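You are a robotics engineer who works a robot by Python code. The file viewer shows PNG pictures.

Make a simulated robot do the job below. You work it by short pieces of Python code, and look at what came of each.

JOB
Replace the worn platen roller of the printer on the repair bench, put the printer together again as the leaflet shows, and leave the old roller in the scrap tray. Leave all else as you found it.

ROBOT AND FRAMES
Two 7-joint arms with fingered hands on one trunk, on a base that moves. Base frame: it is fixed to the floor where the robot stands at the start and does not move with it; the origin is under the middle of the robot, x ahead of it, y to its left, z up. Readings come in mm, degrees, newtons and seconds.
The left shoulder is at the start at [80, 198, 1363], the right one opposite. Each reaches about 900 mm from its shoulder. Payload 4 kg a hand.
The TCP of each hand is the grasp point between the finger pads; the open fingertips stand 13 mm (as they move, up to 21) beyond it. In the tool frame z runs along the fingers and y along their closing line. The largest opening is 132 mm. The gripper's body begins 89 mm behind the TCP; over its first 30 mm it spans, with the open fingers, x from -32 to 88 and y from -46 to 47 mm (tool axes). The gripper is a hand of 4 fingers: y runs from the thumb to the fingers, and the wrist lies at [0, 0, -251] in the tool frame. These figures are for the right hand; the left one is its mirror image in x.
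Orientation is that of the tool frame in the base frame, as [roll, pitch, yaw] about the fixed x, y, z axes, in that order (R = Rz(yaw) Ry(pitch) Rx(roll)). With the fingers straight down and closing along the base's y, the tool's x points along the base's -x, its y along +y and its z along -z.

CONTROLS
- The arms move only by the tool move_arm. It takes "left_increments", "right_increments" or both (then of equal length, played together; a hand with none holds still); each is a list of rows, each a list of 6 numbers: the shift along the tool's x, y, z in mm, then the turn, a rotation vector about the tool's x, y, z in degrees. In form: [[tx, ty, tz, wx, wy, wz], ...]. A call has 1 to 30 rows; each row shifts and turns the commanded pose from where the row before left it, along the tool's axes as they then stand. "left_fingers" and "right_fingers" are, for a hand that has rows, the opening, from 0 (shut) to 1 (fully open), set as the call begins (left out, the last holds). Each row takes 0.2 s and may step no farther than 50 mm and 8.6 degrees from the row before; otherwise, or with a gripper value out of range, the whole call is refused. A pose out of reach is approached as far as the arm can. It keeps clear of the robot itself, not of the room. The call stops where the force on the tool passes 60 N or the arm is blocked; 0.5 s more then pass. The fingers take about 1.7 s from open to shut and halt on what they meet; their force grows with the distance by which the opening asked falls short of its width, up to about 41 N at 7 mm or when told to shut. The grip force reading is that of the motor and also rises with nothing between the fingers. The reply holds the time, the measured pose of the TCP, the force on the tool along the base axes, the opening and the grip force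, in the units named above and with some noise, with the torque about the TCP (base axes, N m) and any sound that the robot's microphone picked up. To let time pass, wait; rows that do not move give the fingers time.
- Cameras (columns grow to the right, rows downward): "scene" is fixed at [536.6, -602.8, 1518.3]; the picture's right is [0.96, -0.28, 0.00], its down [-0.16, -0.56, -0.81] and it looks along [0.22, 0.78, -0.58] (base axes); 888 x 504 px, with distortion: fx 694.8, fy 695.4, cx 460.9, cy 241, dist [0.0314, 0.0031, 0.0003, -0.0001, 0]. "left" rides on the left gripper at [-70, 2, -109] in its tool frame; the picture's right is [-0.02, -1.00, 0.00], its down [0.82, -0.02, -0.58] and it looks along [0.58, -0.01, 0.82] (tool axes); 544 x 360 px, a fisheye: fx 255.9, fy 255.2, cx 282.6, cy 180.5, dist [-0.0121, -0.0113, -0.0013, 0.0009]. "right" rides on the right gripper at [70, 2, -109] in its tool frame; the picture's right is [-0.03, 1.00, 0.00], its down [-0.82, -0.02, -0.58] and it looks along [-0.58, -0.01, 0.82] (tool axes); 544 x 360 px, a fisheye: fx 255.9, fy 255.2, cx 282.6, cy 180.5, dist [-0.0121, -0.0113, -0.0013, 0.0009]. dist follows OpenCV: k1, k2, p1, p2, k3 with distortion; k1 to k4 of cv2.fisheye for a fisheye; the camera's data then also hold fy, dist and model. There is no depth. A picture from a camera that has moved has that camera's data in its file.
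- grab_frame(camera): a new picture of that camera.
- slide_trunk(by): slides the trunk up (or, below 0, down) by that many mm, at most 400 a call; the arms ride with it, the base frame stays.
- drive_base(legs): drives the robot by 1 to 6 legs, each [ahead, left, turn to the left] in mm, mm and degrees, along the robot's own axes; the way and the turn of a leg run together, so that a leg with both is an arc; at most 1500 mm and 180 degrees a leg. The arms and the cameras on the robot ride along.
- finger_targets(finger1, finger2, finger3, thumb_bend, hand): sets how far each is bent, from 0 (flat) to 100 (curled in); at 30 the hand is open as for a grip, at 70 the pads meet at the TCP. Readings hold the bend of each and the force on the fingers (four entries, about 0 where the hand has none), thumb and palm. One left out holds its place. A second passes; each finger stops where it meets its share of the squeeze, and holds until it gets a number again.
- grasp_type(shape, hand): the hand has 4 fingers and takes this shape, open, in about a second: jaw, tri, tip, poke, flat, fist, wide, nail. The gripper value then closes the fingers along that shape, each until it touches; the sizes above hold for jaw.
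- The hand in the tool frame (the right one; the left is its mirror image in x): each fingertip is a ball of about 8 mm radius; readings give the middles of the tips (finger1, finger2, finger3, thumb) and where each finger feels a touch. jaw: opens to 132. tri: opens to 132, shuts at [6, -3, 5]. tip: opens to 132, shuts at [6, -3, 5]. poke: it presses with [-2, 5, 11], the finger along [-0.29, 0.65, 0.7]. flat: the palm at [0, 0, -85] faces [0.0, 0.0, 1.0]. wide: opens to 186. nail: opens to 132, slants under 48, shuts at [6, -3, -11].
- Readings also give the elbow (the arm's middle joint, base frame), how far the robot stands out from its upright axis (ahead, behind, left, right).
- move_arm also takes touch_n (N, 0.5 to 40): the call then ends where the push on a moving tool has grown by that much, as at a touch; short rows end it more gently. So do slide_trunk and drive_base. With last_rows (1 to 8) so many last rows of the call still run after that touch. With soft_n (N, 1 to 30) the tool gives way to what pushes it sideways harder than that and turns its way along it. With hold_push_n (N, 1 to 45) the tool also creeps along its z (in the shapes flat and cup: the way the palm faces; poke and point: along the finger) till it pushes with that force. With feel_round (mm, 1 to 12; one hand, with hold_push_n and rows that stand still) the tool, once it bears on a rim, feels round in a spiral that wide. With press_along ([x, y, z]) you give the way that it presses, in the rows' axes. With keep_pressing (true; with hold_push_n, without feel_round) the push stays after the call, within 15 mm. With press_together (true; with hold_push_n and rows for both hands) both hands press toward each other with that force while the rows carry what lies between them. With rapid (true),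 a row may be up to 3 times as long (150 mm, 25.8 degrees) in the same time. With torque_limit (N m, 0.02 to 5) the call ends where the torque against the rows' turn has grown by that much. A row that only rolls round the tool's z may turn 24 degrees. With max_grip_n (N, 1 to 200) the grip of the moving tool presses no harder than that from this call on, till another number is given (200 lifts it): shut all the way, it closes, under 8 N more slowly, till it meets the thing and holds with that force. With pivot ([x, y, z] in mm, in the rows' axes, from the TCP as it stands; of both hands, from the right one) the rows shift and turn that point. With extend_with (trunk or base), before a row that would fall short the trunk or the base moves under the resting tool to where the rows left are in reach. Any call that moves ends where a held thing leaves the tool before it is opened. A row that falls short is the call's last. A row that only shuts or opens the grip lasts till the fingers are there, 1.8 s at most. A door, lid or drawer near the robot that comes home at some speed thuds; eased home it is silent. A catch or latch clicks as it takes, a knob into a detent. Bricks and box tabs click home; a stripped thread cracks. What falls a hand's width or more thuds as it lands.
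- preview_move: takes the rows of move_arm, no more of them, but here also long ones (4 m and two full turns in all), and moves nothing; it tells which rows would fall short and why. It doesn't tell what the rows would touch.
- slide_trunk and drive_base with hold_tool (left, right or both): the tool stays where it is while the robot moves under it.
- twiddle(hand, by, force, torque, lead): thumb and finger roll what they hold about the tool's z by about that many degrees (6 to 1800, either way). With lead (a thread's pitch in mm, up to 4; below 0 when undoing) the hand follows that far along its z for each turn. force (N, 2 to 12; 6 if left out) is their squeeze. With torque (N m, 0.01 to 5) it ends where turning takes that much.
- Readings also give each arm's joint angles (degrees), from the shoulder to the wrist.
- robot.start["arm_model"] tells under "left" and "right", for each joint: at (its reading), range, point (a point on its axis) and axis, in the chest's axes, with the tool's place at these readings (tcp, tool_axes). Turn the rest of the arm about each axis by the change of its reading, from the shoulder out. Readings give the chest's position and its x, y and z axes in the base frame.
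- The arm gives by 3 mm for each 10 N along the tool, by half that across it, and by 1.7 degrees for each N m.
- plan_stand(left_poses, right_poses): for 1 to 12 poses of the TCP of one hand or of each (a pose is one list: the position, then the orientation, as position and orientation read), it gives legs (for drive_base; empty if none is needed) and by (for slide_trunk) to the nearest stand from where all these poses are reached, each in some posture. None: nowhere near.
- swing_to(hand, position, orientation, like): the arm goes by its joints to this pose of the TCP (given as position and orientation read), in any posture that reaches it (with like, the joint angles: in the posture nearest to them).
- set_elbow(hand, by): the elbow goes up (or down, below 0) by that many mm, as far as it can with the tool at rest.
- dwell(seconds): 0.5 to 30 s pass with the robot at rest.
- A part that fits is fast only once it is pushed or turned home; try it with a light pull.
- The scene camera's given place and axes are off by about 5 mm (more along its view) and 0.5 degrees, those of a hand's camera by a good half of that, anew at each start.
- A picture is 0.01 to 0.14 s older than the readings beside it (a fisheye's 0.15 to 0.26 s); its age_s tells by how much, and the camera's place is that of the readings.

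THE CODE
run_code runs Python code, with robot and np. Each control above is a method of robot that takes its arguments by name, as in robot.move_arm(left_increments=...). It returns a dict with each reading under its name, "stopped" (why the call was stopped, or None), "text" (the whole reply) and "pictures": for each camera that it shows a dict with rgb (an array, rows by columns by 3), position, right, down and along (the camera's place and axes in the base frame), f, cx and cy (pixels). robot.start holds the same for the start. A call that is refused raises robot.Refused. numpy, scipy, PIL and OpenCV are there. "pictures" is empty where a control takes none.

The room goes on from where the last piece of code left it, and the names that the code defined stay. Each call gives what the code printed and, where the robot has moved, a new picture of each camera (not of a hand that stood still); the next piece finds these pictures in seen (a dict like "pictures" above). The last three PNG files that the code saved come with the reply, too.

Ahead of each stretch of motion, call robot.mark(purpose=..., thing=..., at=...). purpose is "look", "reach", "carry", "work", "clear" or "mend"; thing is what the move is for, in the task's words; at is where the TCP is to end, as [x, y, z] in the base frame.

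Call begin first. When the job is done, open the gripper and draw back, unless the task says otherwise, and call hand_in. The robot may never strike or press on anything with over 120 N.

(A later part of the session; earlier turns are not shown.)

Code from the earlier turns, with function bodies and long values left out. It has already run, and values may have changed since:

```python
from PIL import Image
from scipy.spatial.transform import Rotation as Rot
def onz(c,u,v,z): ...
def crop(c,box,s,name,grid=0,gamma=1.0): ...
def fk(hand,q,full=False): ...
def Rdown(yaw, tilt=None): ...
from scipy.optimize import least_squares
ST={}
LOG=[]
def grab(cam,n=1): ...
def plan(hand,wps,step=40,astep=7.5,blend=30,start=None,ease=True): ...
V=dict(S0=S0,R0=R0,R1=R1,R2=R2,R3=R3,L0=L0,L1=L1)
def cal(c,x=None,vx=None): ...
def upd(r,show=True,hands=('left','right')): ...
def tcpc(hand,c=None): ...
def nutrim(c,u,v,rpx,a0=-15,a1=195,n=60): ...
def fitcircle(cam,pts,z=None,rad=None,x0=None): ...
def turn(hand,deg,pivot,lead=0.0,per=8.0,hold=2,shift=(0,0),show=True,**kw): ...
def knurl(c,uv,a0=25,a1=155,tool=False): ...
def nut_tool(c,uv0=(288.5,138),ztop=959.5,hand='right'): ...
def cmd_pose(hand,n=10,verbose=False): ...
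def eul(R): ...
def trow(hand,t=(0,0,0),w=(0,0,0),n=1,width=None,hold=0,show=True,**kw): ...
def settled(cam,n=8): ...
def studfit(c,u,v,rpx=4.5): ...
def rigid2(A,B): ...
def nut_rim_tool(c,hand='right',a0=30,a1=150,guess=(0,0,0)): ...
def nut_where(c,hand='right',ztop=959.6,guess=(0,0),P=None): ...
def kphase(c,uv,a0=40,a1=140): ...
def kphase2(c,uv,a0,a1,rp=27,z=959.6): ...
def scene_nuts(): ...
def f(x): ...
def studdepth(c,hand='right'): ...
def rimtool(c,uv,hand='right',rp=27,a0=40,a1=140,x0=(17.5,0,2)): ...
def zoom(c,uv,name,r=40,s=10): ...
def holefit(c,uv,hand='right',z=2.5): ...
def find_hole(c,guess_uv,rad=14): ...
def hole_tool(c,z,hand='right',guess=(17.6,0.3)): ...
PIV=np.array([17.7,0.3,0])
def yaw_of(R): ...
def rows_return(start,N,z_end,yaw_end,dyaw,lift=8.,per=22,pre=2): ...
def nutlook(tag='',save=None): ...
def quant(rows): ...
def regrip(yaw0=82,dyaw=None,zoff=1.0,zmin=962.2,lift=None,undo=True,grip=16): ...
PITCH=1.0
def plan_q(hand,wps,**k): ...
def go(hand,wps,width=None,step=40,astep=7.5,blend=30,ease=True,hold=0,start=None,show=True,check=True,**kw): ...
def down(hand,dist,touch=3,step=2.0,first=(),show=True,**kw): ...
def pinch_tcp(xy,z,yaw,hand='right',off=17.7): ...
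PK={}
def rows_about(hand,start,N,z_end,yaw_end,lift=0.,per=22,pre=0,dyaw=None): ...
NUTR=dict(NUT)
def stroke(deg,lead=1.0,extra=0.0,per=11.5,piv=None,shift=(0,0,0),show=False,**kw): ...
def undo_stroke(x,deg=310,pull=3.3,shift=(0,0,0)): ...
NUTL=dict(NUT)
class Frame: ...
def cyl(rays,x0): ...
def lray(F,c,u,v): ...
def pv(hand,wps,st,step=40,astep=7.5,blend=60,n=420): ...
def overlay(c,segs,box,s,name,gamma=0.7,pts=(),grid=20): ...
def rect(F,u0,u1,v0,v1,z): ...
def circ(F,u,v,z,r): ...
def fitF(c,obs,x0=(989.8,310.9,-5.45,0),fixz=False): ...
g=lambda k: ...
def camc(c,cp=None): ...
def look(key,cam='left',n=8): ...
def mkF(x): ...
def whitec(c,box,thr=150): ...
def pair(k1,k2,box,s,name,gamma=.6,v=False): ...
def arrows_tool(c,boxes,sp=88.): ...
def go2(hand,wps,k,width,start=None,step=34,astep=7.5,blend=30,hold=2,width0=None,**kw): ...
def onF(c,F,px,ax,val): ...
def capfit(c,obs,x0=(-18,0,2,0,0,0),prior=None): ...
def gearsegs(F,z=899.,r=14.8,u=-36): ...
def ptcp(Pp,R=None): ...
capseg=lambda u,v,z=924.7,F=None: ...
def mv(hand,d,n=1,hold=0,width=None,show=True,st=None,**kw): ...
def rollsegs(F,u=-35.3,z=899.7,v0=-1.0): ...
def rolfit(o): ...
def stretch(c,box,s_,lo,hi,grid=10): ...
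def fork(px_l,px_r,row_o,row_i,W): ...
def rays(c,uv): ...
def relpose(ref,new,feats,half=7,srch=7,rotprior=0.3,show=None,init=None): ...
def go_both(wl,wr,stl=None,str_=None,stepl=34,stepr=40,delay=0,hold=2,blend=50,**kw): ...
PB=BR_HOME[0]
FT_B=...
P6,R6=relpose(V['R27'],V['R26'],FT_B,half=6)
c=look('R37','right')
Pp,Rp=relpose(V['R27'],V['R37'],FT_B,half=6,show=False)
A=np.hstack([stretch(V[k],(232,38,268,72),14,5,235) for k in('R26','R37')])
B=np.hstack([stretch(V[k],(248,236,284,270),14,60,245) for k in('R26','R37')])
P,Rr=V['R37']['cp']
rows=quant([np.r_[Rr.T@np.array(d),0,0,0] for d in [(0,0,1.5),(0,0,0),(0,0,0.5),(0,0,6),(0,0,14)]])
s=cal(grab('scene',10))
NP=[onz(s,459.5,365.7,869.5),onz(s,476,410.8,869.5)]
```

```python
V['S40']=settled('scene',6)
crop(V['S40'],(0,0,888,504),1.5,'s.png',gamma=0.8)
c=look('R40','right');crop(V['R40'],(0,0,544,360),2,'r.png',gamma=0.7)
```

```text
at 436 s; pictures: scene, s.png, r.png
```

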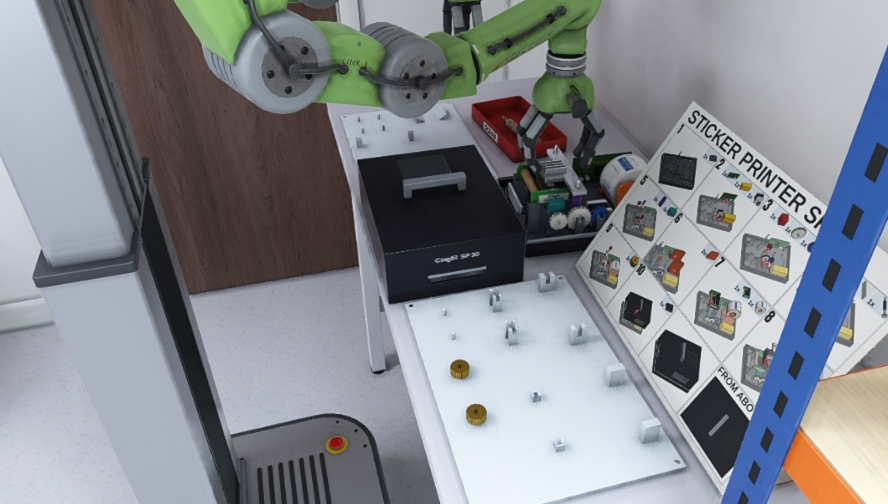

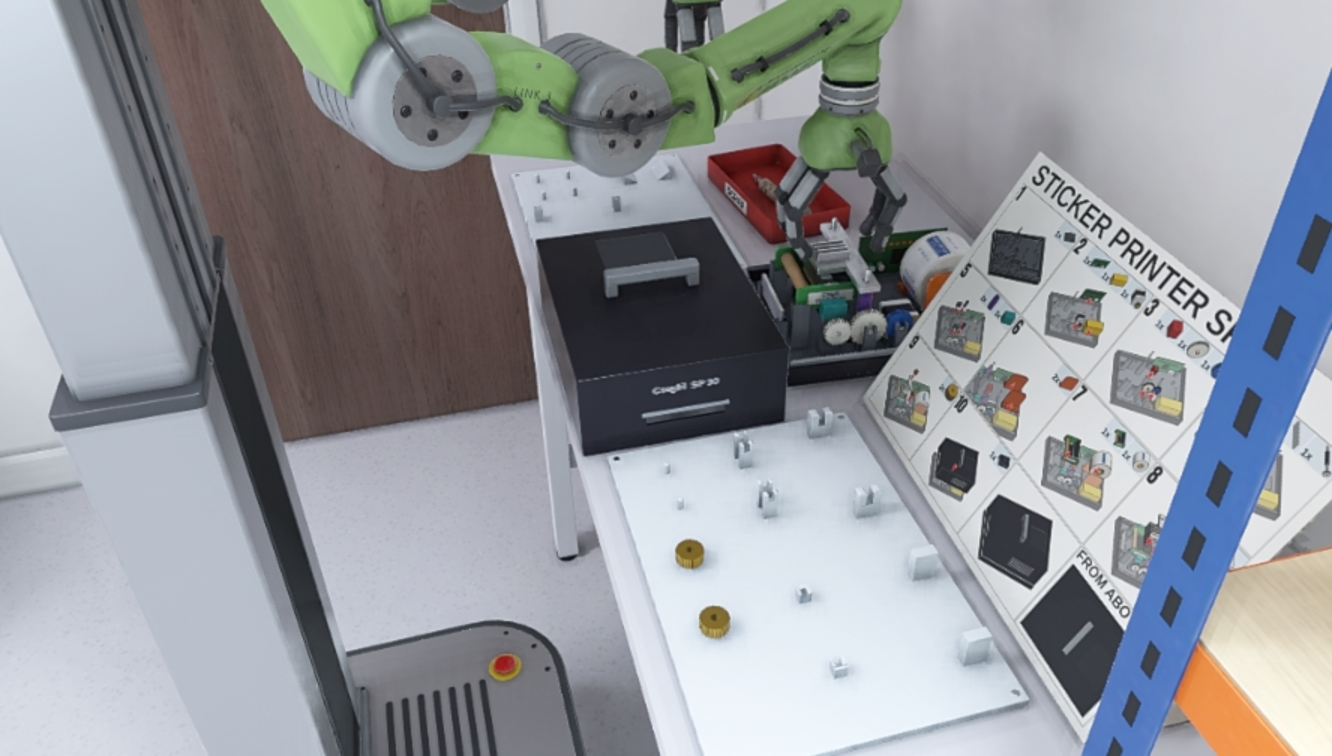

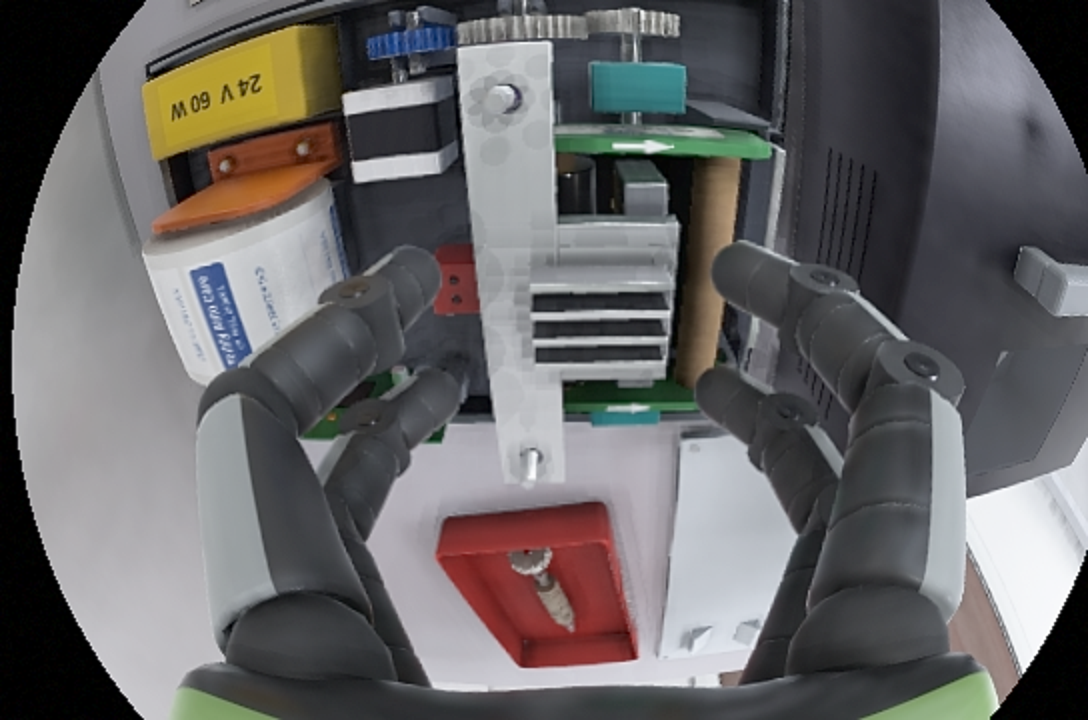

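```python
for i,l in enumerate(LOG):
    if 'right_position' in l and 100<l['clock']<215:
        print(i,l['clock'],l['right_position'],l['right_orientation'][2],'w',l['right_width'],'J',l['right_joint angles'],'ch',l['chest position'][2],l['right_shape'],str(l['stopped'])[:30])
for k in V:
    if k[0]=='R': print(k,V[k]['st']['clock'],V[k].get('right_tcp',0).round(1),round(yaw_of(V[k]['right_R']),1),'cp' in V[k],V[k]['st']['right_width'])
```

```text
40 100.7 [982.2, 236.5, 960.8] 81.9 w 13.7 J [-14.7, 24.1, 17.0, 64.4, 130.8, 133.6, 153.5] ch 1422.3 tip None
41 106.8 [968.8, 242.9, 962.0] 32.3 w 13.5 J [-16.1, 9.5, 52.9, 32.8, 140.5, 117.2, -145.5] ch 1432.4 tip None
42 107.7 [969.8, 243.4, 963.8] 32.1 w 13.0 J [-16.3, 9.6, 53.3, 32.6, 140.0, 117.9, -145.5] ch 1432.6 tip None
43 115.8 [983.2, 235.6, 964.6] 81.9 w 33.7 J [-14.7, 25.5, 14.0, 65.0, 131.7, 132.2, 154.4] ch 1432.7 tip None
44 117.8 [981.0, 237.2, 961.9] 81.9 w 12.4 J [-14.9, 25.4, 13.9, 65.1, 131.7, 132.0, 154.6] ch 1432.7 tip None
45 124.0 [970.0, 246.1, 962.6] 32.3 w 12.0 J [-16.1, 10.1, 50.8, 35.5, 139.9, 118.8, -146.3] ch 1431.7 tip None
46 124.9 [970.1, 246.4, 963.5] 32.0 w 12.0 J [-16.2, 10.1, 51.0, 35.5, 139.7, 119.2, -146.3] ch 1433.1 tip None
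47 131.8 [981.4, 237.0, 962.2] 81.8 w 35.9 J [-14.9, 25.7, 12.8, 66.2, 131.7, 131.9, 154.7] ch 1433.1 tip None
48 134.2 [981.4, 237.0, 961.7] 82.0 w 14.9 J [-14.8, 25.7, 12.8, 66.1, 131.8, 131.9, 154.6] ch 1433.1 tip None
49 140.2 [969.2, 243.3, 963.7] 32.3 w 15.1 J [-16.0, 10.5, 49.2, 37.3, 139.0, 120.1, -147.2] ch 1433.1 tip None
50 141.1 [970.1, 244.0, 965.1] 32.1 w 15.0 J [-16.1, 10.5, 49.4, 37.2, 138.7, 120.5, -147.1] ch 1433.2 tip None
51 148.4 [981.5, 235.8, 962.8] 81.9 w 35.1 J [-14.8, 26.1, 11.9, 67.0, 131.2, 132.8, 154.1] ch 1432.3 tip None
52 150.7 [981.3, 235.7, 962.2] 82.0 w 13.9 J [-14.8, 26.1, 11.9, 66.9, 131.2, 132.8, 154.0] ch 1432.3 tip None
53 157.2 [969.1, 245.6, 968.3] 32.1 w 12.6 J [-16.3, 10.7, 47.1, 41.2, 137.5, 122.5, -148.0] ch 1432.3 tip None
54 158.5 [969.3, 243.8, 981.1] 32.0 w 12.7 J [-16.2, 10.2, 49.3, 41.0, 135.9, 125.1, -149.7] ch 1432.3 tip None
55 163.2 [720.1, 23.2, 879.0] -100.0 w 12.9 J [19.3, -34.9, 34.8, 97.5, 138.4, 120.7, -50.6] ch 1432.3 tip None
56 164.8 [719.2, 22.5, 872.3] -100.0 w 13.0 J [19.5, -34.5, 33.9, 97.1, 139.3, 119.1, -49.9] ch 1432.3 tip stopped in row 6 (right hand):
57 166.4 [717.4, 22.7, 876.0] -99.9 w 36.7 J [19.5, -34.7, 34.0, 97.3, 139.2, 119.4, -50.1] ch 1432.3 tip None
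58 171.7 [995.1, 351.0, 985.9] 89.7 w 36.7 J [-25.8, 40.5, 5.7, 54.8, 135.5, 126.1, 161.5] ch 1432.5 tip None
59 173.2 [994.0, 351.6, 962.6] 85.2 w 33.0 J [-25.9, 41.4, 2.8, 53.2, 138.8, 120.6, 169.6] ch 1432.5 tip None
60 175.6 [992.6, 350.6, 961.3] 85.2 w 12.9 J [-25.9, 41.4, 2.7, 53.1, 139.0, 120.3, 169.7] ch 1432.5 tip None
61 177.9 [1002.1, 350.6, 960.8] 114.8 w 13.3 J [-25.5, 43.6, 2.9, 48.6, 141.1, 116.9, 141.5] ch 1432.5 tip None
62 183.2 [977.3, 365.1, 962.4] 17.4 w 13.2 J [-28.0, 29.8, 30.1, 33.1, 142.4, 113.7, -116.9] ch 1433.6 tip None
63 189.2 [994.4, 352.5, 962.7] 84.7 w 35.0 J [-26.0, 41.5, 3.0, 52.7, 139.0, 120.1, 170.2] ch 1434.3 tip None
64 191.4 [994.3, 352.4, 962.2] 84.9 w 11.9 J [-26.0, 41.5, 3.0, 52.7, 139.0, 120.0, 170.2] ch 1434.3 tip None
65 197.4 [978.8, 363.0, 963.6] 20.2 w 10.9 J [-27.5, 29.5, 30.8, 32.8, 142.8, 113.8, -120.1] ch 1434.3 tip None
66 203.3 [995.3, 350.1, 963.3] 84.7 w 35.6 J [-25.9, 41.5, 3.0, 52.7, 138.9, 120.3, 170.1] ch 1434.3 tip None
67 206.2 [995.0, 349.9, 963.2] 84.8 w 12.7 J [-25.9, 41.4, 3.1, 52.8, 138.8, 120.4, 170.0] ch 1434.3 tip None
68 212.1 [977.3, 363.1, 962.3] 20.2 w 12.7 J [-27.8, 29.5, 29.4, 35.3, 141.4, 115.5, -120.8] ch 1431.3 tip None
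Traceback (most recent call last):
  File "code183", line 5, in <module>
    if k[0]=='R': print(k,V[k]['st']['clock'],V[k].get('right_tcp',0).round(1),round(yaw_of(V[k]['right_R']),1),'cp' in V[k],V[k]['st']['right_width'])
                                              ^^^^^^^^^^^^^^^^^^^^^^^^^^^^^
AttributeError: 'int' object has no attribute 'round'
at 436 s; pictures: none, as the robot has not moved
```

```python
for k in V:
    if k[0]=='R' and 'right_tcp' in V[k]: print(k,V[k]['st']['clock'],V[k]['right_tcp'].round(1),round(yaw_of(V[k]['right_R']),1),'cp' in V[k],V[k]['st']['right_width'])
for i,l in enumerate(LOG):
    if 'right_position' in l and 212<l['clock']<245:
        print(i,l['clock'],l['right_position'],l['right_orientation'][2],'w',l['right_width'],'J',l['right_joint angles'],'ch',l['chest position'][2],l['right_shape'],str(l['stopped'])[:30])
st=cmd_pose('right',8);print(st[0],yaw_of(st[1]))
wp=[((968,312,1005),Rdown(-95.4),25),((880,235,1005),None),((830,75,950),None),((735,28,918),None,25),((718.4,22.1,897),Rdown(-100))]
print(pv('right',wp,st))
```

```text
68 212.1 [977.3, 363.1, 962.3] 20.2 w 12.7 J [-27.8, 29.5, 29.4, 35.3, 141.4, 115.5, -120.8] ch 1431.3 tip None
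69 218.1 [993.9, 351.7, 963.0] 84.9 w 35.0 J [-26.0, 41.5, 2.7, 53.7, 138.4, 121.1, 169.6] ch 1431.3 tip None
70 220.5 [993.8, 351.4, 963.5] 84.9 w 14.6 J [-26.0, 41.5, 2.6, 53.6, 138.4, 121.0, 169.5] ch 1431.3 tip None
71 226.4 [977.0, 362.7, 963.6] 20.2 w 14.5 J [-27.7, 29.6, 28.9, 36.1, 141.1, 116.5, -121.3] ch 1430.7 tip None
72 232.4 [992.3, 351.2, 963.8] 85.0 w 36.3 J [-26.0, 41.3, 2.7, 54.4, 138.1, 121.8, 169.1] ch 1429.7 tip None
73 234.8 [992.4, 351.1, 963.3] 85.1 w 14.2 J [-26.0, 41.3, 2.7, 54.3, 138.1, 121.7, 169.0] ch 1429.7 tip None
74 240.9 [981.7, 360.1, 968.6] 35.2 w 13.0 J [-27.2, 29.9, 29.9, 35.1, 141.2, 116.7, -137.1] ch 1429.8 tip None
75 242.3 [980.9, 359.1, 981.1] 35.1 w 13.0 J [-27.2, 29.1, 32.3, 35.4, 139.6, 119.5, -138.4] ch 1429.8 tip None
[973.8 314.  969.2] -95.47859209697496
(14, 'every row is in reach | right ')
at 436 s; pictures: scene
```

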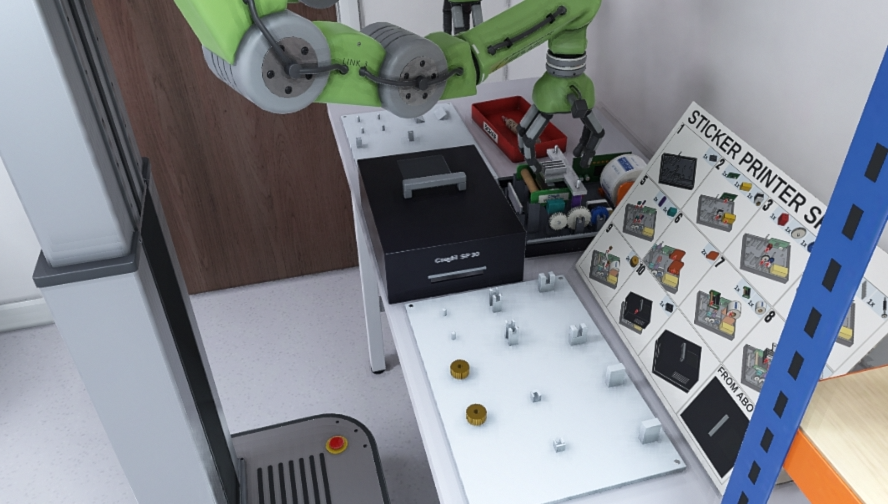

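```python
robot.mark(purpose='reach',thing='first thumb nut',at=[718.4,22.1,873])
st=cmd_pose('right',8)
wp=[((968,312,1005),Rdown(-95.4),25),((880,235,1005),None),((830,75,950),None),((735,28,918),None,25),((718.4,22.1,893),Rdown(-100))]
r=go('right',wp,width=37,blend=60,hold=3,start=st,max_grip_n=16)
c=look('R41','right');print(V['R41']['cp'][0],tcpc('right',V['R41'])[0])
overlay(c,[circ((715.3,4.7,869.5),12.4)] if False else [],(180,40,400,240),4,'r.png',pts=[(715.3,4.7,869.5),(712.4,-72.1,869.5)])
```

```text
t 439.5 stopped: stopped in row 13 (right hand): the arm was blocked (arm near the robot's body); the commanded pose is now the measured one
right [779.3, 49.4, 933.9] [179.9, 0.7, -99.3] F [0.9, 0.5, -0.6] M [0.02, 0.02, -0.02] w 36.8 g 0.1 
  > stops so far: 2
[776.9  48.9 932.4] [778.9  48.1 932.5]
at 440 s; pictures: scene, right, r.png
```

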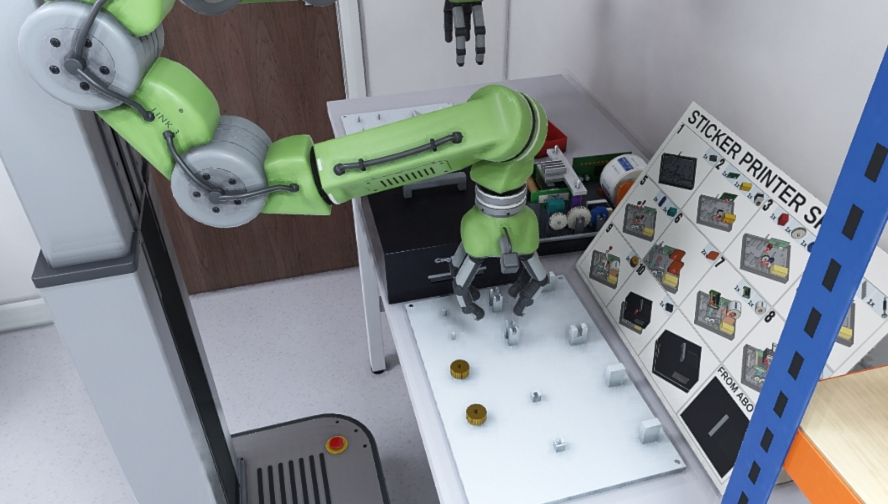

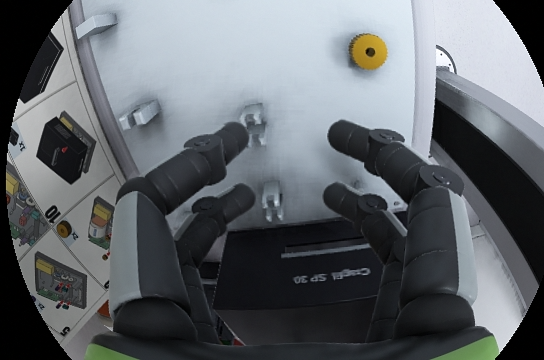

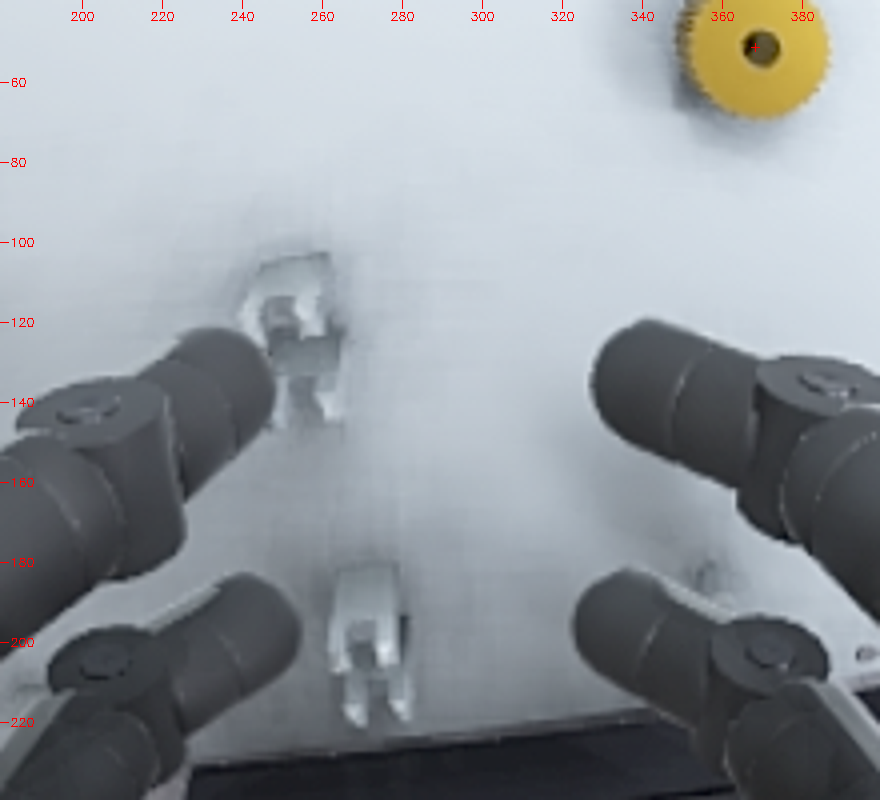

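```python
print(ST['right_joint angles'],ST['right_elbow'],ST['chest position'],ST['trunk travel left (down, up)'])
print(LOG[-1]['text'])
for i in (55,56,57,76,77,78):
    l=LOG[i];print(i,l['clock'],l['right_position'],l['right_joint angles'],l['right_elbow'],l['chest position'])
for i,l in enumerate(LOG):
    if 'right_position' in l and l['clock']>395:
        print(i,l['clock'],l['right_position'],l['right_orientation'][2],'J',l['right_joint angles'],l['right_elbow'],'ch',l['chest position'][2])
print(robot.start['arm_model']['right'])
```

```text
[11.8, -37.4, 57.6, 84.4, 132.5, 131.9, -50.6] [478.6, 108.5, 1143.4] [410.9, 302.8, 1421.7] [-831.0, 9.0]
clock: 439.5
left_position: [916.3, 659.7, 1039.8]
left_orientation: [180.0, 0.0, -5.3]
left_wrist_force: [0.0, -0.1, 0.2]
left_moment: [0.01, 0.01, 0.0]
left_width: 105.5
left_grip_force: 0.1
left_shape: tip
left_bend: [38.0, 38.0, 38.0, 38.0]
left_finger forces: [0.0, 0.0, 0.0, 0.1, 0.1, 0.1]
left_fingertips: [[-18.2, 61.2, 5.1], [18.5, 61.9, 5.0], [18.0, -61.1, 4.4], [-17.8, -60.5, 5.4]]
left_joint angles: [20.4, -5.8, 76.4, 37.4, 52.5, -138.1, -63.2]
left_elbow: [631.4, 553.6, 1232.9]
right_position: [779.3, 49.4, 933.9]
right_orientation: [179.9, 0.7, -99.3]
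right_wrist_force: [0.9, 0.5, -0.6]
right_moment: [0.02, 0.02, -0.02]
right_width: 36.8
right_grip_force: 0.1
right_shape: jaw
right_bend: [59.0, 59.0, 59.0, 59.0]
right_finger forces: [0.1, 0.1, 0.0, 0.1, 0.1, 0.0]
right_fingertips: [[18.3, 26.5, 5.0], [-18.0, 25.7, 4.6], [-17.6, -25.7, 5.3], [17.6, -27.6, 4.8]]
right_joint angles: [11.8, -37.4, 57.6, 84.4, 132.5, 131.9, -50.6]
right_elbow: [478.6, 108.5, 1143.4]
right joints allow a turn about the tool's z of: [240.0, -20.0]
trunk travel left (down, up): [-831.0, 9.0]
robot x, y, heading: [406.1, 300.9, 0.2]
stands out: [568.0, 275.0, 435.0, 350.0]
chest position: [410.9, 302.8, 1421.7]
chest axes: [[1.0, -0.0001, -0.0027], [0.0001, 1.0, -0.0004], [0.0027, 0.0004, 1.0]]
stops so far: 2
stopped in row 13 (right hand): the arm was blocked (arm near the robot's body); the commanded pose is now the measured one
55 163.2 [720.1, 23.2, 879.0] [19.3, -34.9, 34.8, 97.5, 138.4, 120.7, -50.6] [430.3, 127.4, 1127.6] [408.7, 302.8, 1432.3]
56 164.8 [719.2, 22.5, 872.3] [19.5, -34.5, 33.9, 97.1, 139.3, 119.1, -49.9] [427.1, 124.3, 1124.5] [409.0, 302.6, 1432.3]
57 166.4 [717.4, 22.7, 876.0] [19.5, -34.7, 34.0, 97.3, 139.2, 119.4, -50.1] [429.0, 125.5, 1127.2] [408.7, 302.7, 1432.3]
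76 247.4 [716.3, -54.4, 880.7] [34.9, -29.1, 34.7, 93.5, 137.4, 123.0, -67.6] [463.3, 118.4, 1121.2] [409.8, 302.5, 1430.1]
77 248.5 [715.5, -54.7, 873.5] [34.9, -28.4, 33.5, 92.7, 138.4, 121.2, -66.6] [463.2, 120.9, 1118.9] [409.5, 302.7, 1430.1]
78 250.1 [715.7, -54.7, 873.3] [34.9, -28.3, 33.5, 92.7, 138.4, 121.2, -66.6] [463.2, 120.9, 1118.9] [409.8, 302.5, 1430.1]
148 395.7 [650.5, -230.6, 1007.8] -95.4 J [64.1, -32.5, 89.3, 50.9, 127.8, 137.6, -111.0] [518.3, 41.4, 1199.8] ch 1404.9
149 397.0 [650.5, -230.7, 1007.9] -95.4 J [64.3, -32.6, 89.4, 51.0, 127.8, 137.6, -111.1] [517.8, 40.5, 1200.6] ch 1405.5
150 399.8 [652.2, -230.5, 1007.1] -95.4 J [64.1, -33.0, 91.8, 49.5, 127.1, 138.5, -111.7] [518.0, 40.5, 1200.9] ch 1396.9
151 401.0 [650.4, -230.1, 1037.1] -95.4 J [64.2, -33.8, 94.3, 47.5, 127.3, 138.3, -111.6] [515.9, 41.5, 1229.3] ch 1420.1
152 403.7 [650.3, -230.1, 1037.3] -95.4 J [64.2, -33.8, 94.3, 47.5, 127.3, 138.3, -111.6] [514.8, 38.8, 1231.6] ch 1420.1
153 404.8 [650.2, -230.1, 1037.3] -95.4 J [64.2, -33.8, 94.3, 47.5, 127.3, 138.3, -111.6] [514.8, 38.8, 1231.6] ch 1420.1
154 407.9 [650.6, -229.6, 1037.1] -95.4 J [64.1, -33.8, 94.3, 47.6, 127.3, 138.3, -111.5] [519.6, 40.0, 1230.9] ch 1420.1
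155 412.0 [650.7, -229.9, 1037.0] -95.4 J [64.2, -34.2, 95.4, 47.4, 126.7, 139.1, -112.2] [515.3, 41.7, 1226.6] ch 1414.2
156 414.7 [650.7, -230.2, 1036.8] -95.4 J [64.2, -34.2, 95.4, 47.4, 126.7, 139.1, -112.2] [515.3, 41.7, 1226.6] ch 1414.2
157 416.0 [650.8, -230.2, 1036.8] -95.4 J [64.2, -34.2, 95.4, 47.4, 126.7, 139.1, -112.2] [515.3, 41.7, 1226.6] ch 1414.7
158 418.1 [650.7, -230.0, 1036.9] -95.4 J [64.2, -34.2, 95.4, 47.3, 126.7, 139.1, -112.2] [515.3, 41.7, 1226.6] ch 1414.7
159 424.1 [974.6, 315.4, 968.3] -95.3 J [-23.5, 20.8, 37.1, 42.4, 136.1, 124.7, -15.0] [689.8, 193.9, 1202.7] ch 1417.6
160 426.2 [972.4, 312.0, 972.7] -95.3 J [-23.1, 19.9, 38.4, 42.8, 135.5, 126.0, -16.1] [687.0, 190.0, 1200.7] ch 1417.6
161 427.5 [973.5, 312.6, 970.9] -95.3 J [-23.1, 20.1, 37.9, 42.7, 135.8, 125.4, -15.7] [687.7, 190.2, 1201.7] ch 1417.6
162 430.0 [975.0, 313.8, 956.9] -95.2 J [-23.2, 20.7, 35.4, 42.9, 137.5, 122.2, -13.8] [686.7, 191.0, 1197.4] ch 1417.6
163 431.2 [974.8, 313.9, 956.6] -95.1 J [-23.3, 20.6, 35.3, 43.1, 137.6, 121.9, -13.6] [688.5, 193.3, 1195.2] ch 1418.1
164 432.1 [973.8, 314.6, 956.5] -95.3 J [-23.4, 20.7, 35.4, 42.9, 137.4, 122.4, -13.7] [687.7, 189.5, 1195.8] ch 1416.8
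165 433.9 [973.5, 312.7, 949.8] -95.4 J [-23.2, 20.6, 34.6, 43.1, 138.2, 121.2, -13.1] [687.7, 189.9, 1194.0] ch 1416.8
166 434.9 [973.8, 312.5, 948.6] -95.4 J [-23.3, 20.9, 34.2, 42.9, 138.3, 120.9, -12.8] [687.3, 190.3, 1196.0] ch 1416.9
167 436.3 [973.5, 314.8, 968.8] -95.4 J [-23.4, 20.4, 37.3, 43.0, 136.0, 125.0, -15.2] [688.4, 189.4, 1198.4] ch 1416.8
168 439.5 [779.3, 49.4, 933.9] -99.3 J [11.8, -37.4, 57.6, 84.4, 132.5, 131.9, -50.6] [478.6, 108.5, 1143.4] ch 1421.7
{'at': [-22.86, -38.01, 82.69, 73.4, 105.82, 163.87, 38.68], 'range': [[-107.0, 107.0], [-66.0, 124.0], [-26.0, 95.0], [2.0, 147.0], [-164.0, 164.0], [-164.0, 164.0], [-172.0, 172.0]], 'point': [[78.2, -198.2, 100.2], [78.3, -198.2, 0.1], [-16.8, -238.3, -132.3], [115.7, -182.4, -226.2], [210.7, -142.3, -211.9], [379.3, -71.3, -114.0], [379.4, -71.2, -184.0]], 'axis': [[0.0012, 0.0005, -1.0], [0.3885, -0.9215, 0.0001], [0.3885, -0.9215, 0.0001], [0.3885, -0.9215, 0.0001], [0.8124, 0.3425, 0.4719], [0.677, 0.5415, -0.4986], [0.0018, 0.0007, -1.0]], 'slides': [False, False, False, False, False, False, False], 'tcp': [379.7, -71.1, -365.3], 'tool_axes': [[-1.0, 0.0001, -0.0018], [0.0001, 1.0, 0.0007], [0.0018, 0.0007, -1.0]]}
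at 440 s; pictures: none, as the robot has not moved
```

```python
st=cmd_pose('right',8);print(st[0])
for wp in ([((718.4,22.1,893),Rdown(-100))],[((750,30,910),None),((718.4,22.1,893),Rdown(-100))],[((718.4,22.1,873),Rdown(-100))],[((715.5,-54.7,893),Rdown(-100))]):
    rows,_=plan('right',wp,20,5,30,st,True);print(robot.preview_move(right_increments=quant(rows))['text'][:900],'\n')
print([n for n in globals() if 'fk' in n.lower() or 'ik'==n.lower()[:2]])
for i,l in enumerate(LOG):
    if l['stopped'] and 'body' in l['stopped']:
        for j in (i-1,i,i+1,i+2):
            if j<len(LOG):
                m=LOG[j];h='left' if 'left' in l['stopped'] else 'right';print(j,m['clock'],m[h+'_position'],m[h+'_joint angles'],m[h+'_elbow'],m['chest position'][2],m['stopped'])
```

```text
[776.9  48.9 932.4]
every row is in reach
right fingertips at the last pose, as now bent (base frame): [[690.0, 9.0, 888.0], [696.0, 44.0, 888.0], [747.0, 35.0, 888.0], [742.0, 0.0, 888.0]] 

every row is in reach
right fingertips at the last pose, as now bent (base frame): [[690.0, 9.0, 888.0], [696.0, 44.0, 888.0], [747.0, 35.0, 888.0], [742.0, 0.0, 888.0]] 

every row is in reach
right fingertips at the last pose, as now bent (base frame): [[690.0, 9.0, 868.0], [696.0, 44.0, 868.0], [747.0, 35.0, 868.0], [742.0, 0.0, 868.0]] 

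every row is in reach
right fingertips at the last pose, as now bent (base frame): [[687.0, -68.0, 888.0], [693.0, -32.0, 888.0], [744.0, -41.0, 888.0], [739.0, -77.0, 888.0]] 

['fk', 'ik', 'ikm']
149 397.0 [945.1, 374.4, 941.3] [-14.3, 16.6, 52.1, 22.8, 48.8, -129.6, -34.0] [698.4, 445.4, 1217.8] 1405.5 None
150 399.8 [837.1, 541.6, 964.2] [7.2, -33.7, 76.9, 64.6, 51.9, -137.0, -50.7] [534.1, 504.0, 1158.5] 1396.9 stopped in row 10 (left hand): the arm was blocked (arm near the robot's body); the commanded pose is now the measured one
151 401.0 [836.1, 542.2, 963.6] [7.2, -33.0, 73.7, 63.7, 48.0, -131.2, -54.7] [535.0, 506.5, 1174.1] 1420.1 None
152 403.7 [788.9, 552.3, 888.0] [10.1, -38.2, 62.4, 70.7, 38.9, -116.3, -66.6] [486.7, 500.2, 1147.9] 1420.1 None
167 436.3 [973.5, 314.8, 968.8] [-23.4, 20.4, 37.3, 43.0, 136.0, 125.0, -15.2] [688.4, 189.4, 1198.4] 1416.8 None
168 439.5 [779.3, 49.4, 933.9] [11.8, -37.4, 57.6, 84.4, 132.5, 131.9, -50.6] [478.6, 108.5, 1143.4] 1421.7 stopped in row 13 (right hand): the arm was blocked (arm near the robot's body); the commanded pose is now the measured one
at 440 s; pictures: scene
```

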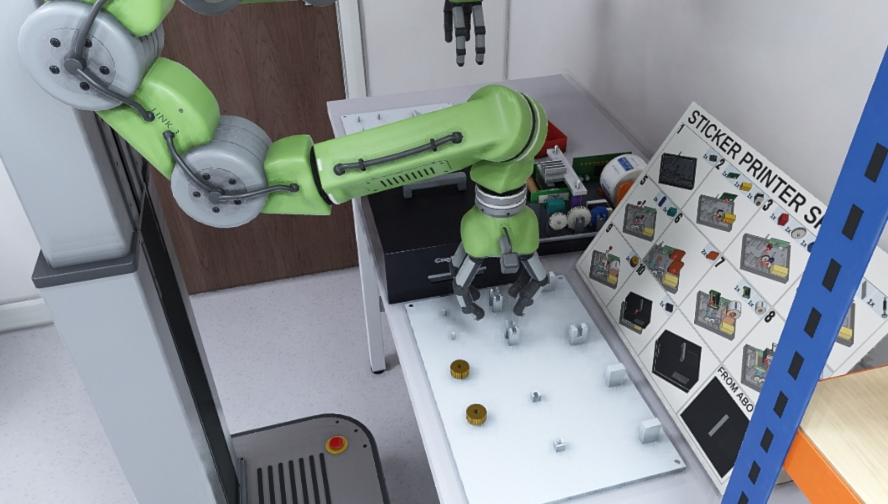

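```python
c=camc(V['R41'],tcpc('right',V['R41']))
pts=nutrim(V['R41'],369.5,51,18,-90,100)
print(fitcircle(c,pts,z=869.5,x0=[715,5,12.4]), onz(c,369.7,51.5,869.5))
robot.mark(purpose='reach',thing='first thumb nut',at=[718.4,22.1,873])
wp=[((748,30,910),None),((718.4,22.1,889),Rdown(-100))]
r=go('right',wp,step=16,blend=25,hold=3)
print(ST['right_joint angles'],ST['right_elbow'])
c=look('R42','right');print(V['R42']['cp'][0],tcpc('right',V['R42'])[0])
overlay(c,[],(200,60,380,220),5,'r.png',pts=[(715.3,4.7,869.5),(712.4,-72.1,869.5)])
```

```text
(array([715.7,   4.3,  12.2]), np.float64(0.05087005603693992)) [715.9   4.2 869.5]
t 441.3 stopped: stopped in row 7 (right hand): the arm was blocked (arm near the robot's body); the commanded pose is now the measured one
right [732.6, 26.4, 899.9] [179.8, 0.2, -99.8] F [-0.1, 0.4, -0.8] M [0.01, 0.0, -0.01] w 36.8 g 0.1 
  > stops so far: 3
[18.2, -42.2, 52.2, 90.1, 136.5, 124.8, -52.2] [444.1, 119.5, 1133.0]
[734.   26.7 899.3] [733.5  26.  898.9]
at 441 s; pictures: scene, right, r.png
```

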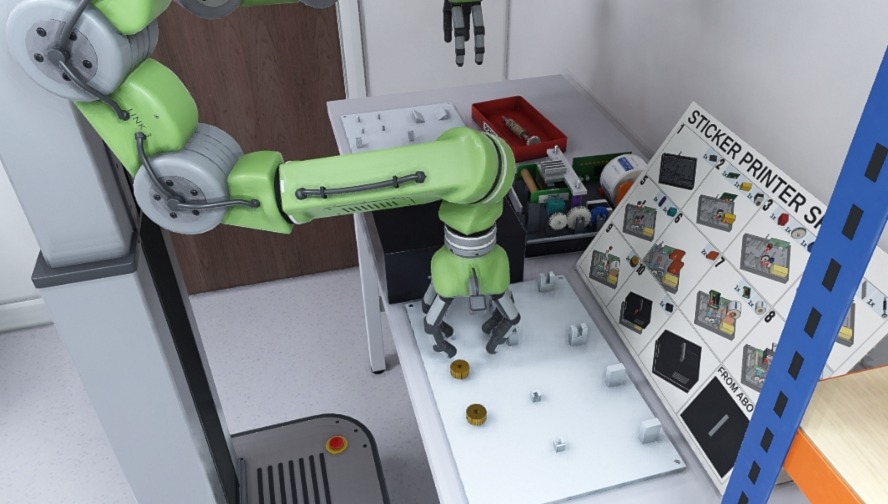

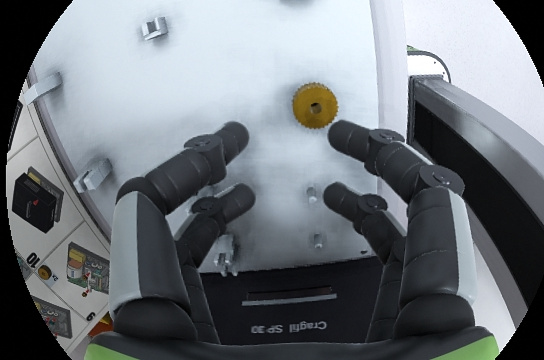

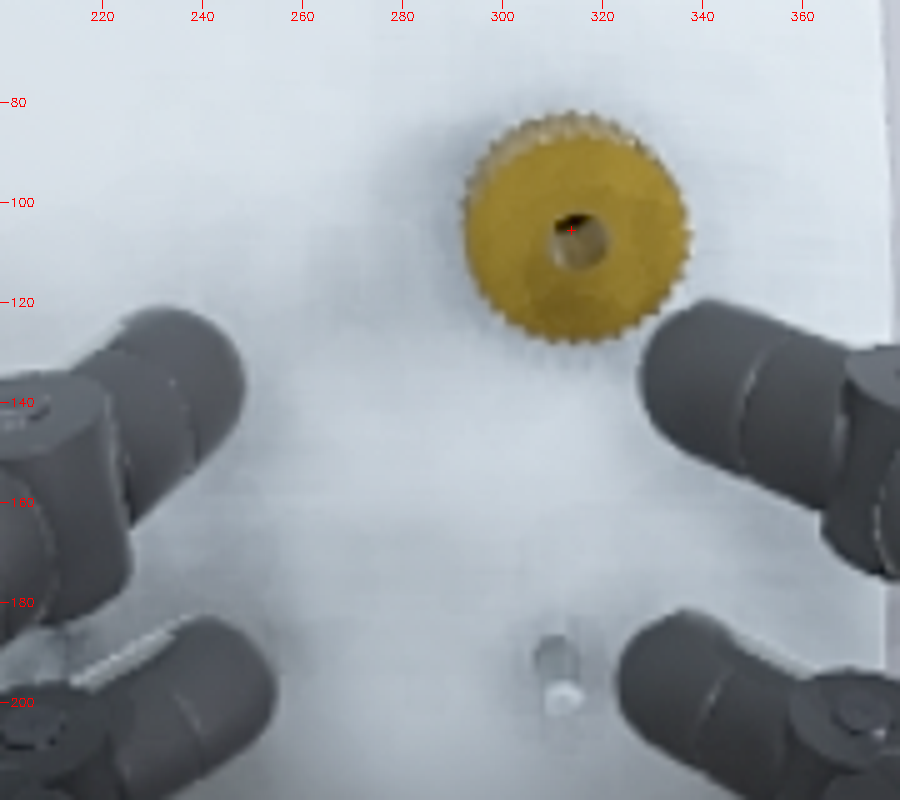

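```python
def j3(h,q):
    P,R,pts,ax=fk(h,q,True);return pts[2],ax[2],pts[3]
out=[]
for i,l in enumerate(LOG):
    for h,s in (('right',-1),('left',1)):
        if h+'_joint angles' in l:
            p,a,e=j3(h,l[h+'_joint angles']);out.append((round(s*p[1],1),round(p[0],1),round(p[2],1),e.round(0).tolist(),h,i,l[h+'_joint angles'][:4],bool(l['stopped'] and 'body' in l['stopped'] and h in l['stopped'])))
out.sort()
for o in out[:22]: print(o)
print([o for o in out if o[-1]])
# null space at present pose and at the targets
def nulls(P,yaw,ch,q0):
    for j2 in (-44,-40,-36,-32,-28,-24,-20,-16):
        def f(x):
            q=np.r_[x[0],j2,x[1:]];p,r=fk('right',q);return np.r_[p+ch-P,Rot.from_matrix(r@Rdown(yaw).T).as_rotvec()*300]
        s=least_squares(f,np.r_[q0[0],q0[2:]]);q=np.r_[s.x[0],j2,s.x[1:]];p,a,e=j3('right',q)
        print(' ',q.round(1).tolist(),'err',round(np.linalg.norm(s.fun),1),'j3',p.round(0),'elb',(e+ch).round(0))
q0=np.array(ST['right_joint angles']);ch=np.array(ST['chest position'])
print('here');nulls(np.array([733.5,26,899]),-100,ch,q0)
print('nut1');nulls(np.array([718.4,22,873]),-100,ch,q0)
print('nut1 high trunk');nulls(np.array([718.4,22,873]),-100,ch+[0,0,14],q0)
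```

```text
(np.float64(113.1), np.float64(37.4), np.float64(-138.7), [109.0, -261.0, -188.0], 'right', 155, [64.2, -34.2, 95.4, 47.4], False)
(np.float64(113.1), np.float64(37.4), np.float64(-138.7), [109.0, -261.0, -188.0], 'right', 156, [64.2, -34.2, 95.4, 47.4], False)
(np.float64(113.1), np.float64(37.4), np.float64(-138.7), [109.0, -261.0, -188.0], 'right', 157, [64.2, -34.2, 95.4, 47.4], False)
(np.float64(113.1), np.float64(37.4), np.float64(-138.7), [109.0, -261.0, -188.0], 'right', 158, [64.2, -34.2, 95.4, 47.3], False)
(np.float64(113.2), np.float64(155.2), np.float64(-123.3), [271.0, -13.0, -141.0], 'left', 124, [-47.5, 42.6, 29.2, 12.9], False)
(np.float64(113.2), np.float64(155.2), np.float64(-123.3), [271.0, -13.0, -141.0], 'left', 125, [-47.5, 42.6, 29.2, 12.9], False)
(np.float64(114.0), np.float64(37.8), np.float64(-139.4), [109.0, -261.0, -191.0], 'right', 151, [64.2, -33.8, 94.3, 47.5], False)
(np.float64(114.0), np.float64(37.8), np.float64(-139.4), [109.0, -261.0, -191.0], 'right', 152, [64.2, -33.8, 94.3, 47.5], False)
(np.float64(114.0), np.float64(37.8), np.float64(-139.4), [109.0, -261.0, -191.0], 'right', 153, [64.2, -33.8, 94.3, 47.5], False)
(np.float64(114.1), np.float64(37.6), np.float64(-139.4), [109.0, -261.0, -191.0], 'right', 154, [64.1, -33.8, 94.3, 47.6], False)
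(np.float64(115.7), np.float64(153.0), np.float64(-126.2), [269.0, -11.0, -126.0], 'left', 123, [-47.5, 41.1, 36.9, 8.3], False)
(np.float64(115.8), np.float64(38.5), np.float64(-140.7), [109.0, -262.0, -197.0], 'right', 150, [64.1, -33.0, 91.8, 49.5], False)
(np.float64(115.8), np.float64(152.9), np.float64(-126.4), [269.0, -11.0, -126.0], 'left', 122, [-47.5, 41.0, 37.1, 8.3], False)
(np.float64(116.0), np.float64(38.6), np.float64(-140.9), [109.0, -261.0, -200.0], 'right', 141, [64.1, -32.9, 90.5, 50.6], False)
(np.float64(116.0), np.float64(38.6), np.float64(-140.9), [109.0, -260.0, -203.0], 'right', 127, [64.1, -32.9, 89.5, 51.2], False)
(np.float64(116.0), np.float64(38.7), np.float64(-140.9), [109.0, -261.0, -200.0], 'right', 136, [64.2, -32.9, 90.5, 50.6], False)
(np.float64(116.0), np.float64(38.7), np.float64(-140.9), [109.0, -261.0, -200.0], 'right', 137, [64.2, -32.9, 90.5, 50.7], False)
(np.float64(116.0), np.float64(38.7), np.float64(-140.9), [109.0, -261.0, -200.0], 'right', 138, [64.2, -32.9, 90.5, 50.7], False)
(np.float64(116.0), np.float64(38.7), np.float64(-140.9), [109.0, -261.0, -200.0], 'right', 139, [64.2, -32.9, 90.5, 50.6], False)
(np.float64(116.0), np.float64(38.7), np.float64(-140.9), [109.0, -261.0, -200.0], 'right', 142, [64.2, -32.9, 90.5, 50.7], False)
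(np.float64(116.2), np.float64(38.9), np.float64(-141.0), [109.0, -262.0, -199.0], 'right', 133, [64.2, -32.8, 90.8, 50.4], False)
(np.float64(116.2), np.float64(38.9), np.float64(-141.0), [109.0, -262.0, -199.0], 'right', 134, [64.2, -32.8, 90.8, 50.3], False)
[(np.float64(162.9), np.float64(-28.7), np.float64(-124.4), [33.0, -183.0, -283.0], 'right', 169, [18.2, -42.2, 52.2, 90.1], True), (np.float64(177.3), np.float64(-21.4), np.float64(-133.4), [69.0, -196.0, -278.0], 'right', 168, [11.8, -37.4, 57.6, 84.4], True), (np.float64(185.3), np.float64(-14.0), np.float64(-139.5), [126.0, 203.0, -237.0], 'left', 150, [7.2, -33.7, 76.9, 64.6], True)]
here
  [18.0, -44.0, 55.0, 87.8, 137.5, 122.6, -50.4] err 0.0 j3 [ -33. -162. -121.] elb [ 441.  121. 1139.]
  [18.0, -40.0, 48.1, 92.8, 135.6, 125.9, -52.4] err 0.0 j3 [ -24. -165. -129.] elb [ 442.  121. 1128.]
  [18.0, -36.0, 41.1, 97.6, 133.6, 129.0, -54.3] err 0.0 j3 [ -15. -168. -136.] elb [ 443.  120. 1118.]
  [18.0, -32.0, 34.1, 102.3, 131.7, 131.9, -56.2] err 0.0 j3 [  -6. -171. -142.] elb [ 444.  120. 1109.]
  [18.0, -28.0, 27.1, 106.9, 130.0, 134.5, -58.0] err 0.0 j3 [   3. -174. -148.] elb [ 445.  120. 1101.]
  [18.0, -24.0, 19.9, 111.3, 128.3, 136.8, -59.6] err 0.0 j3 [  13. -177. -153.] elb [ 446.  119. 1094.]
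  [18.0, -20.0, 12.6, 115.6, 126.9, 138.8, -61.0] err 0.0 j3 [  24. -180. -158.] elb [ 447.  119. 1089.]
  [18.0, -16.0, 5.2, 119.9, 125.8, 140.3, -62.2] err 0.0 j3 [  34. -184. -161.] elb [ 448.  119. 1085.]
nut1
  [19.9, -44.0, 50.3, 88.6, 140.9, 116.6, -49.0] err 0.0 j3 [ -31. -158. -121.] elb [ 430.  127. 1134.]
  [19.9, -40.0, 43.2, 93.6, 139.3, 119.6, -50.6] err 0.0 j3 [ -23. -161. -129.] elb [ 430.  127. 1123.]
  [19.9, -36.0, 36.1, 98.5, 137.7, 122.3, -52.2] err 0.0 j3 [ -14. -164. -136.] elb [ 430.  127. 1114.]
  [19.9, -32.0, 28.9, 103.2, 136.3, 124.7, -53.7] err 0.0 j3 [  -5. -168. -142.] elb [ 430.  127. 1106.]
  [19.9, -28.0, 21.7, 107.8, 134.9, 126.9, -55.0] err 0.0 j3 [   4. -171. -148.] elb [ 431.  126. 1099.]
  [19.9, -24.0, 14.3, 112.2, 133.8, 128.7, -56.1] err 0.0 j3 [  14. -175. -153.] elb [ 431.  126. 1093.]
  [19.9, -20.0, 6.9, 116.5, 132.9, 130.1, -57.0] err 0.0 j3 [  24. -179. -158.] elb [ 432.  126. 1088.]
  [19.9, -16.0, -0.7, 120.7, 132.2, 131.1, -57.7] err 0.0 j3 [  35. -182. -161.] elb [ 432.  126. 1085.]
nut1 high trunk
  [20.0, -44.0, 50.6, 85.6, 143.0, 112.7, -46.9] err 0.0 j3 [ -31. -158. -121.] elb [ 430.  127. 1148.]
  [20.0, -40.0, 43.3, 90.9, 141.5, 115.7, -48.4] err 0.0 j3 [ -23. -161. -129.] elb [ 430.  127. 1138.]
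  [20.0, -36.0, 36.1, 95.9, 140.0, 118.3, -49.9] err 0.0 j3 [ -14. -164. -136.] elb [ 430.  127. 1128.]
  [20.0, -32.0, 28.8, 100.8, 138.7, 120.7, -51.2] err 0.0 j3 [  -5. -168. -142.] elb [ 430.  127. 1120.]
  [20.0, -28.0, 21.4, 105.5, 137.5, 122.7, -52.5] err 0.0 j3 [   4. -171. -148.] elb [ 430.  127. 1113.]
  [20.0, -24.0, 14.0, 110.0, 136.4, 124.4, -53.5] err 0.0 j3 [  14. -175. -153.] elb [ 430.  127. 1107.]
  [20.0, -20.0, 6.4, 114.4, 135.6, 125.8, -54.3] err 0.0 j3 [  24. -179. -158.] elb [ 430.  127. 1102.]
  [20.0, -16.0, -1.2, 118.6, 135.1, 126.7, -54.9] err 0.0 j3 [  35. -182. -161.] elb [ 431.  127. 1099.]
at 441 s; pictures: none, as the robot has not moved
```

```python
c=camc(V['R42'],tcpc('right',V['R42']));print('nut',onz(c,315.6,107.7,869.5),onz(camc(V['R42']),315.6,107.7,869.5))
robot.mark(purpose='mend',thing='elbow clear of the trunk, for the first thumb nut',at=[733.5,26,899])
r=upd(robot.set_elbow(hand='right',by=-27),True,('right',));print(ST['right_joint angles'],ST['right_elbow'],ST['chest position'])
if not r['stopped'] and ST['right_joint angles'][1]>-37:
    robot.mark(purpose='reach',thing='first thumb nut',at=[718.4,22.1,873])
    r=go('right',[((718.6,22.0,890),Rdown(-100),8),((718.6,22.0,884),None)],step=10,blend=8,hold=3)
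    print(ST['right_joint angles'],ST['right_elbow'])
c=look('R43','right');print(V['R43']['cp'][0],tcpc('right',V['R43'])[0])
overlay(c,[],(200,60,380,220),5,'r.png',pts=[(715.3,4.7,869.5),(712.4,-72.1,869.5)])
```

```text
nut [714.    5.3 869.5] [714.5   6.1 869.5]
t 442.1 stopped: None
right [734.1, 26.7, 900.4] [179.9, 0.2, -99.7] F [0.2, 1.3, -0.7] M [-0.01, 0.03, 0.0] w 36.8 g 0.1 
  > stops so far: 3
[18.1, -41.8, 51.7, 92.9, 133.8, 129.2, -54.8] [439.6, 118.1, 1117.1] [410.0, 303.0, 1404.8]
[734.   26.7 899.3] [733.4  26.  900.4]
at 442 s; pictures: scene, r.png
```

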